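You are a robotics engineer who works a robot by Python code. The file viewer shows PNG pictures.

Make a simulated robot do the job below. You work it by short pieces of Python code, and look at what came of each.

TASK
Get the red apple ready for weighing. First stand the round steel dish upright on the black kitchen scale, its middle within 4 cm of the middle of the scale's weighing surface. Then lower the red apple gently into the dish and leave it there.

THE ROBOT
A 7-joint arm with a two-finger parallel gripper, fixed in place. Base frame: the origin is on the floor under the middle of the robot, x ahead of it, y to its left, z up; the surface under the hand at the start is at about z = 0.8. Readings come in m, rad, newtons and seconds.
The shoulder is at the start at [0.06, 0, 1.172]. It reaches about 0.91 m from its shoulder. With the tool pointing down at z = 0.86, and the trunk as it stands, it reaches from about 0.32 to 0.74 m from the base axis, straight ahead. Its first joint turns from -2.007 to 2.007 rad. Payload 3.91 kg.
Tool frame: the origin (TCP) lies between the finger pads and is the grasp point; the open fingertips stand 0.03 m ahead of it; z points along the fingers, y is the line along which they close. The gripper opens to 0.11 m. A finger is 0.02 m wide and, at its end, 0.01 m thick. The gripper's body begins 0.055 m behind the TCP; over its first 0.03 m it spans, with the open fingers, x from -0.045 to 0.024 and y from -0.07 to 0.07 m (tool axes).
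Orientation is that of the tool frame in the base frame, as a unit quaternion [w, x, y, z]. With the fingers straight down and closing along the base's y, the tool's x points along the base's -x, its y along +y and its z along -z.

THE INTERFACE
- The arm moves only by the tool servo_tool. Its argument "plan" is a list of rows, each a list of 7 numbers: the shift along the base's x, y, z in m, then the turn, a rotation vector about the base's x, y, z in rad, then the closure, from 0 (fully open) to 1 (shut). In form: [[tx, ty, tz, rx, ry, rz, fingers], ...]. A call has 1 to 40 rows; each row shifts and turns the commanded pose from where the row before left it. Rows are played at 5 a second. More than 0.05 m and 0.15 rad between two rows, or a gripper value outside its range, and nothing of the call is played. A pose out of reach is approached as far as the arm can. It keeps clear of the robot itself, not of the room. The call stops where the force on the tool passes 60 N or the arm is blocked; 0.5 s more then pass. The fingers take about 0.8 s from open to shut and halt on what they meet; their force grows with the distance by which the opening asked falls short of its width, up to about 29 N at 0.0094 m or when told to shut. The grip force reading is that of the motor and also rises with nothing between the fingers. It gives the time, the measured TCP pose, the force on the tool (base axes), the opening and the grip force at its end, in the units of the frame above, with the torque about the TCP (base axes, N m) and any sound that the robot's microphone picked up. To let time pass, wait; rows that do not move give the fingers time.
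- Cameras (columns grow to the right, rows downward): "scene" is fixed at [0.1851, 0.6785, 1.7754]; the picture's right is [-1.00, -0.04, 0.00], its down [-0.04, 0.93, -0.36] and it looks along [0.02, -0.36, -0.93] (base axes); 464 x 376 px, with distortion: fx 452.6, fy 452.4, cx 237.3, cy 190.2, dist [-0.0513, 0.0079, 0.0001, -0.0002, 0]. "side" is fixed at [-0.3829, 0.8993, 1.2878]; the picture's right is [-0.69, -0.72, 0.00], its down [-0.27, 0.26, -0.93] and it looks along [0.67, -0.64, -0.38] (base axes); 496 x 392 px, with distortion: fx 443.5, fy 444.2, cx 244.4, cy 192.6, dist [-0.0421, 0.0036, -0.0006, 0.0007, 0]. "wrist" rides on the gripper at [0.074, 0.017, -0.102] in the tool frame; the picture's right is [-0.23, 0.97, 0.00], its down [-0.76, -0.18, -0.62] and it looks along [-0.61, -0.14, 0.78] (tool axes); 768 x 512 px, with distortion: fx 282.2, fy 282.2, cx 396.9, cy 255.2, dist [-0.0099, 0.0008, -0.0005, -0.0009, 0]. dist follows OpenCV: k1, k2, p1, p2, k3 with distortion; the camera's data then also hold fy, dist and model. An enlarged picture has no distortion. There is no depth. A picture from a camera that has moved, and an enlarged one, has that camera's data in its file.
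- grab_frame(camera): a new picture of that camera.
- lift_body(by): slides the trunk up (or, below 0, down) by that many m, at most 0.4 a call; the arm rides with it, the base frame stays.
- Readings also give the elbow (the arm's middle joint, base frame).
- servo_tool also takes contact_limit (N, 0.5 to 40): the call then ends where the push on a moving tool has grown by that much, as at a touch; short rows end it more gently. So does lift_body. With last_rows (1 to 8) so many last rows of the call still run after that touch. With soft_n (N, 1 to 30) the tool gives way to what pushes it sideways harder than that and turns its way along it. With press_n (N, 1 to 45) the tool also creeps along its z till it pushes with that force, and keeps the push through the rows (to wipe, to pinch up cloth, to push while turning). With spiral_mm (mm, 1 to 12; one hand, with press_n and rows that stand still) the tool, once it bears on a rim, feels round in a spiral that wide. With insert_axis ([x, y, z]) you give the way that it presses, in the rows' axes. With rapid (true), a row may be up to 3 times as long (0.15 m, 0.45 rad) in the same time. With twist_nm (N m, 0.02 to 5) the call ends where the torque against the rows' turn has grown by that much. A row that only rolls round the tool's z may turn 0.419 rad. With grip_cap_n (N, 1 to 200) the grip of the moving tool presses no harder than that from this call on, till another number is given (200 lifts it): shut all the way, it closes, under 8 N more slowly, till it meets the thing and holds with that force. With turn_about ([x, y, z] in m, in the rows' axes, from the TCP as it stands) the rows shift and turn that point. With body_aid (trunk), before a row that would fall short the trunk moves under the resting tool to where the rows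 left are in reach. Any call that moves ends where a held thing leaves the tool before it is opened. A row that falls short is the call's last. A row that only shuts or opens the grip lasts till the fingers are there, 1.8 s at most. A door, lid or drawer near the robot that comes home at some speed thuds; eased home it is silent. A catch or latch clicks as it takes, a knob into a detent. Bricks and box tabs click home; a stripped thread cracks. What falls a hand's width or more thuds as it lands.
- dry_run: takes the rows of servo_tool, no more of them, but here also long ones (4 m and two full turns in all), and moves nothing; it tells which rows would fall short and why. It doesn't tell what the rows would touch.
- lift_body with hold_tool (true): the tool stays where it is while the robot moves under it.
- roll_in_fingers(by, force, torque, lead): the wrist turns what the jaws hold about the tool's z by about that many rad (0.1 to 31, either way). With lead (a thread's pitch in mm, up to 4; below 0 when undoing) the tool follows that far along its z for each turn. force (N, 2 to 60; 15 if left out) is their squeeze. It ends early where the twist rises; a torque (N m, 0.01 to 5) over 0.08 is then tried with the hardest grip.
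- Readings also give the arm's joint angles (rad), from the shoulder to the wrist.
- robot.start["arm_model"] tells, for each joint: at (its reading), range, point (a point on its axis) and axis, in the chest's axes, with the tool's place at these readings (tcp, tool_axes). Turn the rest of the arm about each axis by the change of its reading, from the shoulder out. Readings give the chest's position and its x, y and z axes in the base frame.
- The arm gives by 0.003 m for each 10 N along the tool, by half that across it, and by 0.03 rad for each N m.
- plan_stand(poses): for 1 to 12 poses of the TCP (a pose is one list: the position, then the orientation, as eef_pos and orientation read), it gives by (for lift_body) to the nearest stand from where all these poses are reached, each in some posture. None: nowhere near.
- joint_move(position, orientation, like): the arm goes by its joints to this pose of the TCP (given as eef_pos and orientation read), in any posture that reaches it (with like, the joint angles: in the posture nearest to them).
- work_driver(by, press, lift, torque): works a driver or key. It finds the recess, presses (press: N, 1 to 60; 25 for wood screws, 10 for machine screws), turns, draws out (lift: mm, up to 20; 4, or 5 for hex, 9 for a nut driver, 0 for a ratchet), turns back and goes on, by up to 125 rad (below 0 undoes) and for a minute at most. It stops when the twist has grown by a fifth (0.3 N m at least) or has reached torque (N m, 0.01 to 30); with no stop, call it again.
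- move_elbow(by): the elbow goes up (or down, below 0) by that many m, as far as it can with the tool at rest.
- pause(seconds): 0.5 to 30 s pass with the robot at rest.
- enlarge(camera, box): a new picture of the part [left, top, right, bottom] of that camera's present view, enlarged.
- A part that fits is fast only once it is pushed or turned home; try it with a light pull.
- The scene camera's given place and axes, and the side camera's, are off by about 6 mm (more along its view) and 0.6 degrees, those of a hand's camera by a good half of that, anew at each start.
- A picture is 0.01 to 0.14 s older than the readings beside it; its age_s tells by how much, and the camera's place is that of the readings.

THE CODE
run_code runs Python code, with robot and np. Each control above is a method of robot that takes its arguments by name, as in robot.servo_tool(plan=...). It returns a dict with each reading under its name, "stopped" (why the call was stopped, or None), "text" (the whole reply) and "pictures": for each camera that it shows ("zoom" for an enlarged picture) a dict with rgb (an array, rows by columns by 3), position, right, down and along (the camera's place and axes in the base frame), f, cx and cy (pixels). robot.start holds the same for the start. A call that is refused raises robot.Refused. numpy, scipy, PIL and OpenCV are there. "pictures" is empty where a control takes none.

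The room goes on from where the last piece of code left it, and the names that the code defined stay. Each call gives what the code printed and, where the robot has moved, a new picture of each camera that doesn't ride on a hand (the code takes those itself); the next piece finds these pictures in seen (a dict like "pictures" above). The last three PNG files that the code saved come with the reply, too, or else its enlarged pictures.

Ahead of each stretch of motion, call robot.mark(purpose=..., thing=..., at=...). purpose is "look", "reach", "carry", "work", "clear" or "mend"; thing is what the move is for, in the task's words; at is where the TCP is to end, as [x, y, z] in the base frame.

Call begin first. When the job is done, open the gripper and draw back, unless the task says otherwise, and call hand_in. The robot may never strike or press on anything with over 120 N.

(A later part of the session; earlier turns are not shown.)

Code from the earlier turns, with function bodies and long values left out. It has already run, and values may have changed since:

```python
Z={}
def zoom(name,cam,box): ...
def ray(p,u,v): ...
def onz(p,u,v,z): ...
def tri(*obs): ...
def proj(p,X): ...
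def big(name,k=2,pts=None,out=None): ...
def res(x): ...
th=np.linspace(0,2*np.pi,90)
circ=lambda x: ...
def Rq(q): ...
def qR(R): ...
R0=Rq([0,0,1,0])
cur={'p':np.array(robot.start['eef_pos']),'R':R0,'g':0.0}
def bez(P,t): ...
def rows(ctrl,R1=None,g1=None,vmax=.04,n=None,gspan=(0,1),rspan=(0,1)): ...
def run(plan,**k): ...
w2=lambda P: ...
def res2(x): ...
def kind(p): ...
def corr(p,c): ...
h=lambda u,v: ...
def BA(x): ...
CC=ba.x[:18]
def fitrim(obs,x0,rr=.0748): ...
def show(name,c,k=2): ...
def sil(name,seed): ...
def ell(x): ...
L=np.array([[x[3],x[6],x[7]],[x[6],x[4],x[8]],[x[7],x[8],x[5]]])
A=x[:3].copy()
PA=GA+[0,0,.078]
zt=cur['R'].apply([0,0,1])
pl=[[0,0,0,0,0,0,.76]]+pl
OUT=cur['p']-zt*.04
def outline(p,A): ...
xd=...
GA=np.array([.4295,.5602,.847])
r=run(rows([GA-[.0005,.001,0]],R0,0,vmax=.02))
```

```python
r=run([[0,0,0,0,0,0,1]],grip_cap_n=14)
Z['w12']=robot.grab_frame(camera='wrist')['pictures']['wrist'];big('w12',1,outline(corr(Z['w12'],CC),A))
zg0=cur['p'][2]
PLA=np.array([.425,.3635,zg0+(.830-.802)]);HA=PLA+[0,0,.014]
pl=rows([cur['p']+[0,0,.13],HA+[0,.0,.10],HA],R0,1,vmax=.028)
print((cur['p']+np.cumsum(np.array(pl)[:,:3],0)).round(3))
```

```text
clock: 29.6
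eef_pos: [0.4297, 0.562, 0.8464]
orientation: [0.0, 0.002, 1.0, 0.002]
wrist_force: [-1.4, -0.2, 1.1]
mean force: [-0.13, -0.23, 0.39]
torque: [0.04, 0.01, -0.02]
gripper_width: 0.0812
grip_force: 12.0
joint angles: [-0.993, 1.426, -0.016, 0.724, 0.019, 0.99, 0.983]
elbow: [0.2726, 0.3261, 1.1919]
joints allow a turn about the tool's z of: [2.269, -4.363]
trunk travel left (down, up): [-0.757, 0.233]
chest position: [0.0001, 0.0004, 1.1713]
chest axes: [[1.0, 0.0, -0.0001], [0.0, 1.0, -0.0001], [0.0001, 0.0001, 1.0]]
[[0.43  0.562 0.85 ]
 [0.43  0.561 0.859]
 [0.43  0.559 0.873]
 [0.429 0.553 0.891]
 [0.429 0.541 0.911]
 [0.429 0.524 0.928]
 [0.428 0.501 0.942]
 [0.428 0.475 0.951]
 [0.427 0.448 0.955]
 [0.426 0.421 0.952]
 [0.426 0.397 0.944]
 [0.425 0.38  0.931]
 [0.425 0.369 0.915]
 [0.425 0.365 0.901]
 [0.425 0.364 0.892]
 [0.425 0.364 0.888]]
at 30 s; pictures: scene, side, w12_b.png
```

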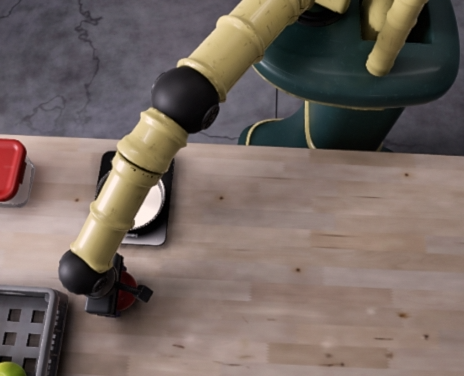

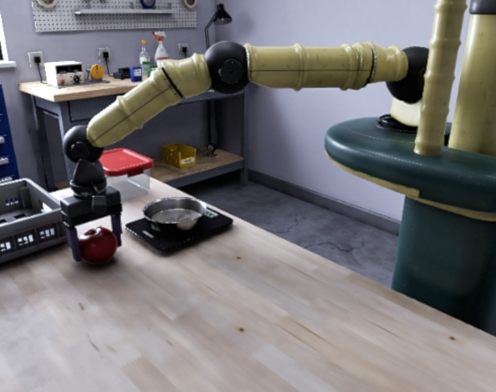

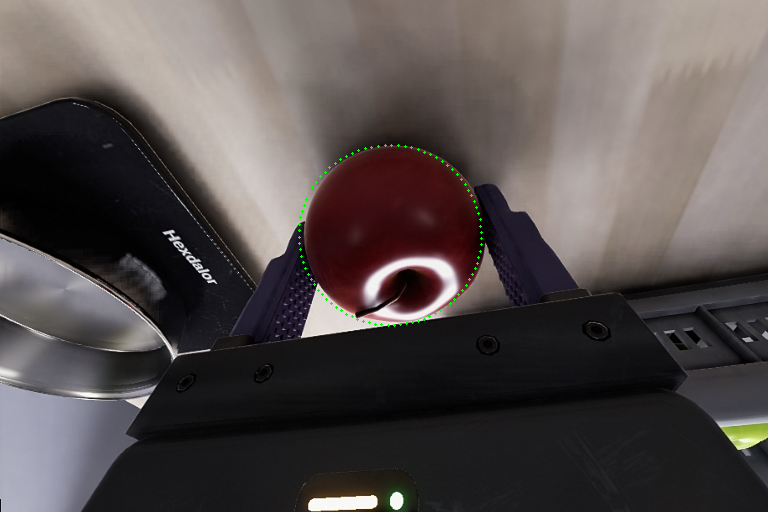

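```python
robot.mark(purpose='carry',thing='red apple',at=[float(x) for x in PLA])
a_t=np.array([A[0],.562,A[2]])-cur['p']
r=run(pl)
Z['w13']=robot.grab_frame(camera='wrist')['pictures']['wrist'];p=corr(Z['w13'],CC)
big('w13',2,np.r_[outline(p,cur['p']+a_t),proj(p,circ([.425,.3635,.859,.0748]))])
zoom('s13','side',[115,160,245,265])
```

```text
clock: 33.3
eef_pos: [0.4253, 0.3613, 0.8883]
orientation: [0.0, 0.002, 1.0, 0.002]
wrist_force: [0.4, -0.5, -2.0]
torque: [0.0, 0.0, 0.0]
gripper_width: 0.0812
grip_force: 12.0
joint angles: [-0.778, 0.977, -0.002, 1.712, 0.003, 0.45, 0.778]
elbow: [0.3041, 0.2409, 1.359]
joints allow a turn about the tool's z of: [3.142, -4.712]
trunk travel left (down, up): [-0.757, 0.233]
chest position: [0.0003, 0.0006, 1.1713]
chest axes: [[1.0, 0.0, -0.0003], [0.0, 1.0, -0.0003], [0.0003, 0.0003, 1.0]]
s13 (388, 496, 3) {'position': array([-0.3829,  0.8993,  1.2878]), 'right': array([-0.6893, -0.7245,  0.    ]), 'down': array([-0.2718,  0.2586, -0.9269]), 'along': array([ 0.6715, -0.639 , -0.3752]), 'f': 1633.8, 'cx': 486.5, 'cy': 120.1, 'age_s': 0.049}
at 33 s; pictures: scene, side, w13_b.png, s13.png
```

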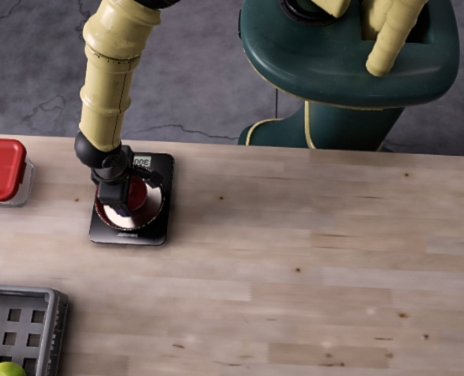

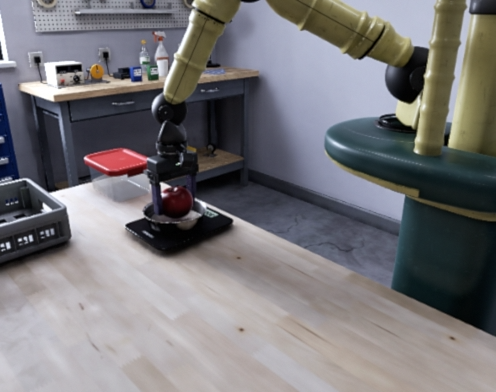

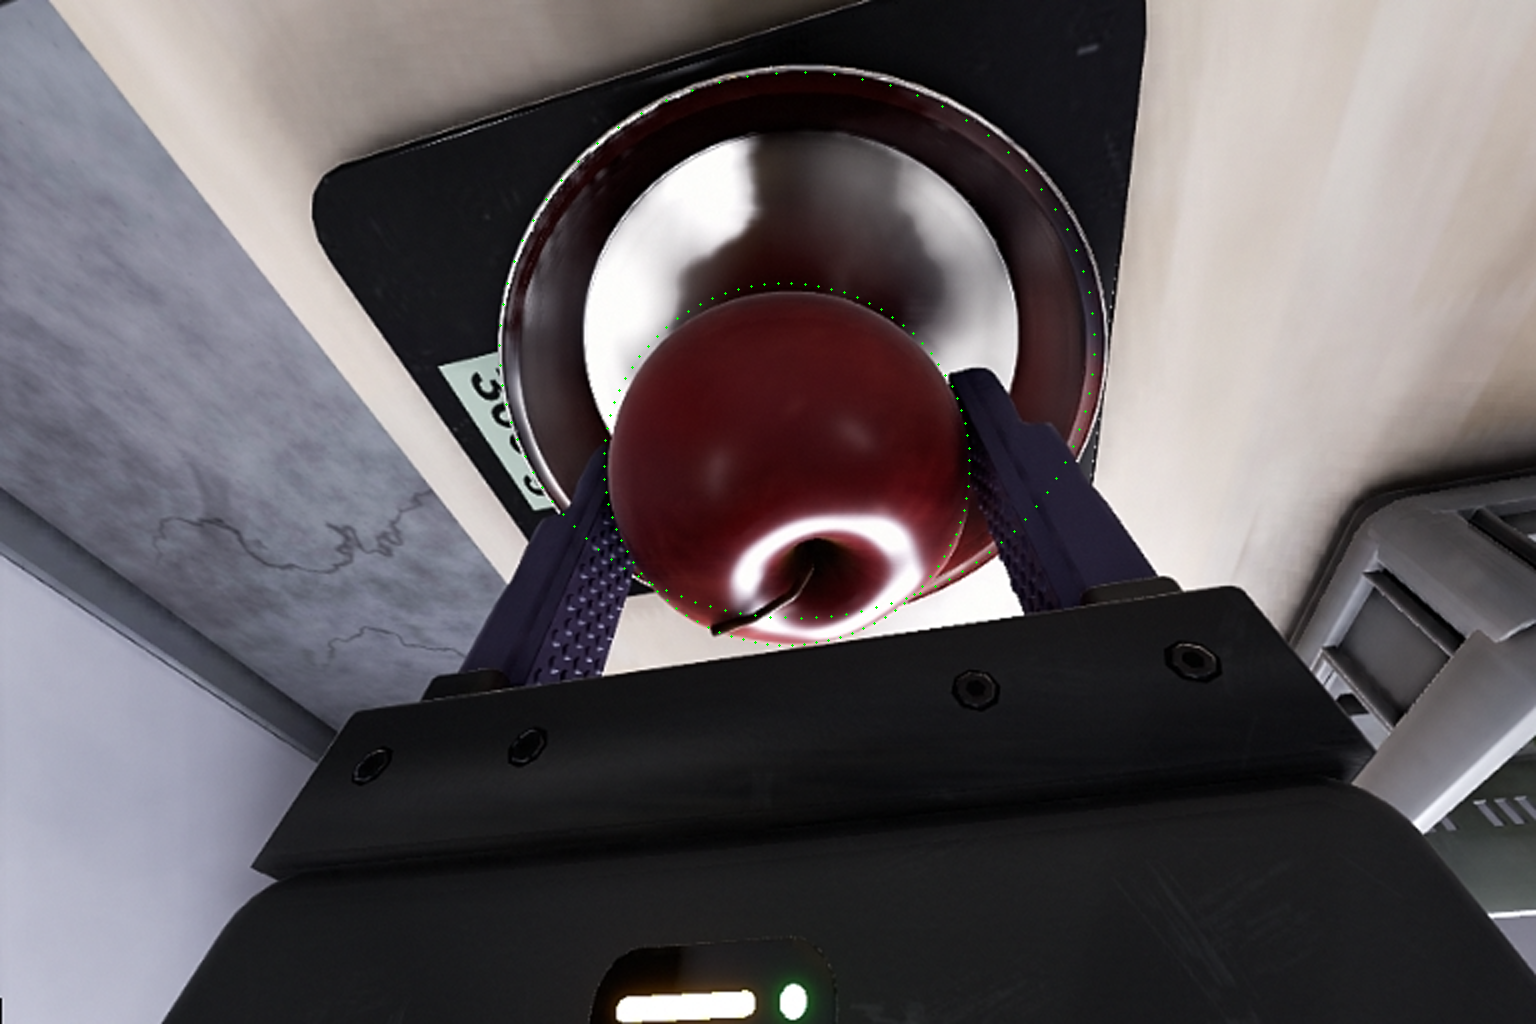

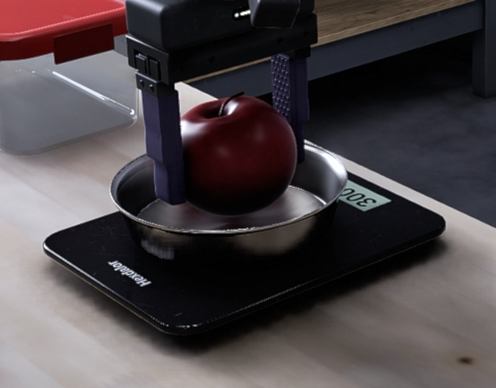

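```python
r=run([[0,.0008,-.003,0,0,0,1]]*3+[[0,0,-.0015,0,0,0,1]]*10,contact_limit=2.5)
zoom('s14','side',[115,160,245,265]);zoom('c14','scene',[75,140,190,255])
```

```text
clock: 34.8
eef_pos: [0.4259, 0.3634, 0.8785]
orientation: [0.0, 0.002, 1.0, 0.002]
wrist_force: [0.2, -0.1, -1.2]
torque: [-0.03, 0.0, -0.02]
gripper_width: 0.0812
grip_force: 12.5
joint angles: [-0.782, 1.002, -0.002, 1.695, 0.005, 0.442, 0.78]
elbow: [0.3056, 0.2436, 1.3502]
joints allow a turn about the tool's z of: [3.142, -4.712]
trunk travel left (down, up): [-0.757, 0.233]
chest position: [0.0002, 0.0005, 1.1712]
chest axes: [[1.0, 0.0, -0.0002], [0.0, 1.0, -0.0002], [0.0002, 0.0002, 1.0]]
stopped in row 5: the force on the tool changed by as much as was asked; the commanded pose now lies on the row's line, as far along as the tool got
s14 (388, 496, 3) {'position': array([-0.3829,  0.8993,  1.2878]), 'right': array([-0.6893, -0.7245,  0.    ]), 'down': array([-0.2718,  0.2586, -0.9269]), 'along': array([ 0.6715, -0.639 , -0.3752]), 'f': 1633.8, 'cx': 486.5, 'cy': 120.1, 'age_s': 0.026}
c14 (380, 464, 3) {'position': array([0.1851, 0.6785, 1.7754]), 'right': array([-0.999, -0.044,  0.   ]), 'down': array([-0.0412,  0.9336, -0.3559]), 'along': array([ 0.0157, -0.3556, -0.9345]), 'f': 1484.6, 'cx': 577.6, 'cy': 165.9, 'age_s': 0.047}
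at 35 s; pictures: scene, side, s14.png, c14.png
```

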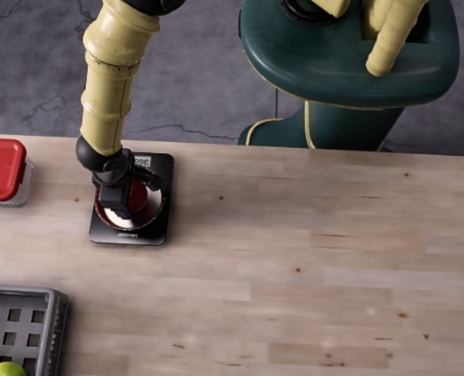

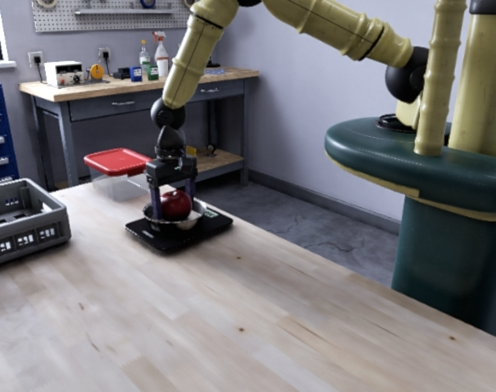

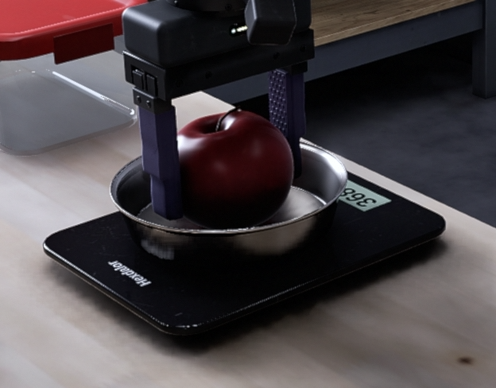

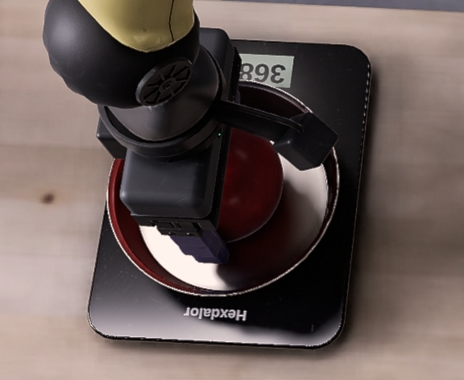

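```python
UP=cur['p']+[0,0,.17]
robot.mark(purpose='clear',thing='red apple',at=[float(x) for x in UP])
r=run([[0,0,0,0,0,0,.1]])
assert r['gripper_width']>.094
r=run(rows([UP],R0,0,vmax=.035,gspan=(.35,1)))
zoom('s15','side',[115,160,245,265]);zoom('c15','scene',[75,140,190,255]);zoom('w15','wrist',[250,20,530,260])
```

```text
clock: 35.4
eef_pos: [0.4255, 0.3631, 0.8791]
orientation: [0.0, 0.002, 1.0, 0.002]
wrist_force: [0.2, 0.0, -1.3]
mean force: [0.02, -0.02, -0.46]
torque: [-0.02, -0.02, 0.0]
gripper_width: 0.0992
grip_force: 0.1
joint angles: [-0.784, 1.002, -0.002, 1.696, 0.005, 0.44, 0.78]
elbow: [0.3034, 0.2451, 1.3482]
joints allow a turn about the tool's z of: [3.142, -4.712]
trunk travel left (down, up): [-0.757, 0.233]
chest position: [0.0002, 0.0005, 1.1713]
chest axes: [[1.0, 0.0, -0.0002], [0.0, 1.0, -0.0001], [0.0002, 0.0001, 1.0]]
clock: 37.5
eef_pos: [0.4268, 0.3641, 1.0494]
orientation: [-0.003, -0.004, 1.0, -0.003]
wrist_force: [-0.4, -0.1, -0.4]
torque: [-0.04, -0.01, 0.01]
gripper_width: 0.1099
grip_force: 0.0
joint angles: [-0.787, 0.681, -0.007, 1.684, 0.007, 0.784, 0.77]
elbow: [0.2497, 0.194, 1.4488]
joints allow a turn about the tool's z of: [3.142, -4.538]
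trunk travel left (down, up): [-0.757, 0.233]
chest position: [0.0003, 0.0005, 1.1713]
chest axes: [[1.0, 0.0, -0.0002], [0.0, 1.0, -0.0002], [0.0002, 0.0002, 1.0]]
s15 (388, 496, 3) {'position': array([-0.3829,  0.8993,  1.2878]), 'right': array([-0.6893, -0.7245,  0.    ]), 'down': array([-0.2718,  0.2586, -0.9269]), 'along': array([ 0.6715, -0.639 , -0.3752]), 'f': 1633.8, 'cx': 486.5, 'cy': 120.1, 'age_s': 0.031}
c15 (380, 464, 3) {'position': array([0.1851, 0.6785, 1.7754]), 'right': array([-0.999, -0.044,  0.   ]), 'down': array([-0.0412,  0.9336, -0.3559]), 'along': array([ 0.0157, -0.3556, -0.9345]), 'f': 1484.6, 'cx': 577.6, 'cy': 165.9, 'age_s': 0.053}
w15 (512, 768, 3) {'position': array([0.3529, 0.3814, 1.1512]), 'right': array([ 0.2196,  0.9756, -0.0037]), 'down': array([ 0.7654, -0.1699,  0.6208]), 'along': array([ 0.605 , -0.1393, -0.7839]), 'f': 597.2, 'cx': 397.9, 'cy': 501.6, 'age_s': 0.051}
at 37 s; pictures: scene, side, s15.png, c15.png, w15.png
```

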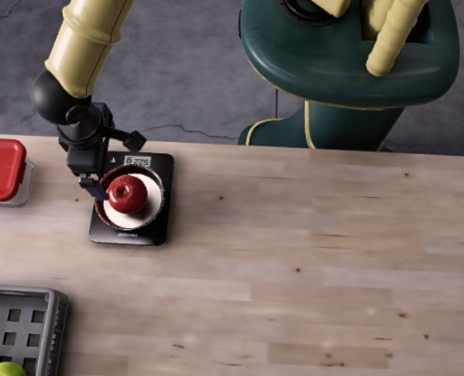

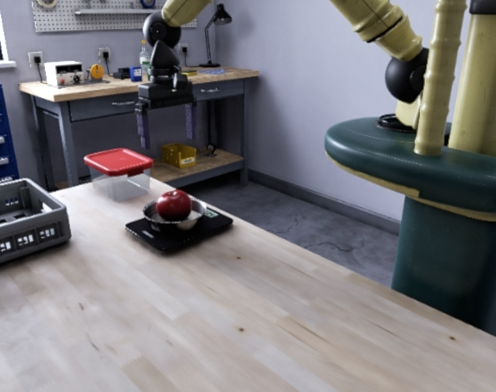

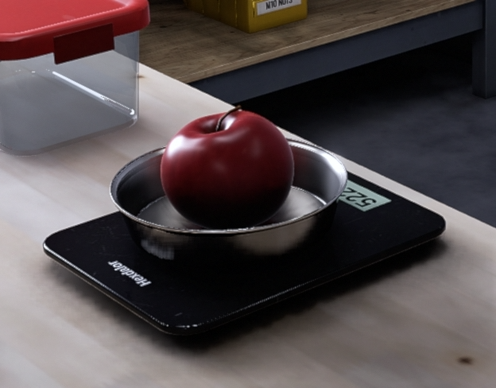

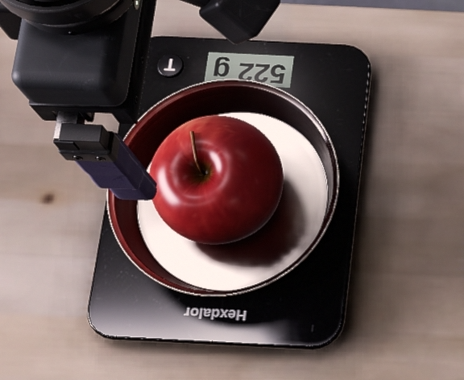

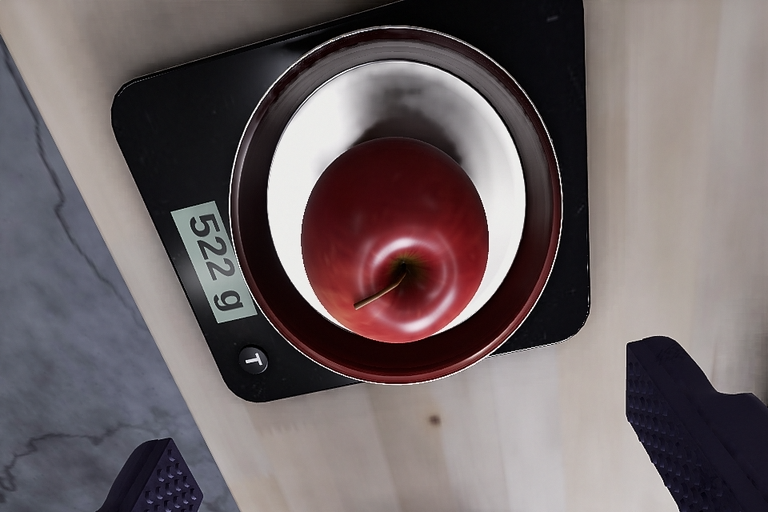

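```python
xd=fitrim({'w15':[(229,205),(563,205),(393,26),(397,385)],'c15':[(340,183),(228,81),(218,296),(106,195)],'s15':[(110,188),(349,177),(230,234)]},[.425,.362,.86])
print('offset',np.hypot(xd[0]-.426,xd[1]-.3524))
```

```text
[ 0.4225  0.3652  0.8606 -0.0382 -0.0293] [-0.0001  0.0004 -0.0012  0.0005  0.0005 -0.0007  0.0005 -0.0004 -0.0002
  0.0012 -0.    ]
offset 0.013238341759840249
at 37 s; pictures: none, as the robot has not moved
```

Request:
hand_in()

```text
Handed in.
```

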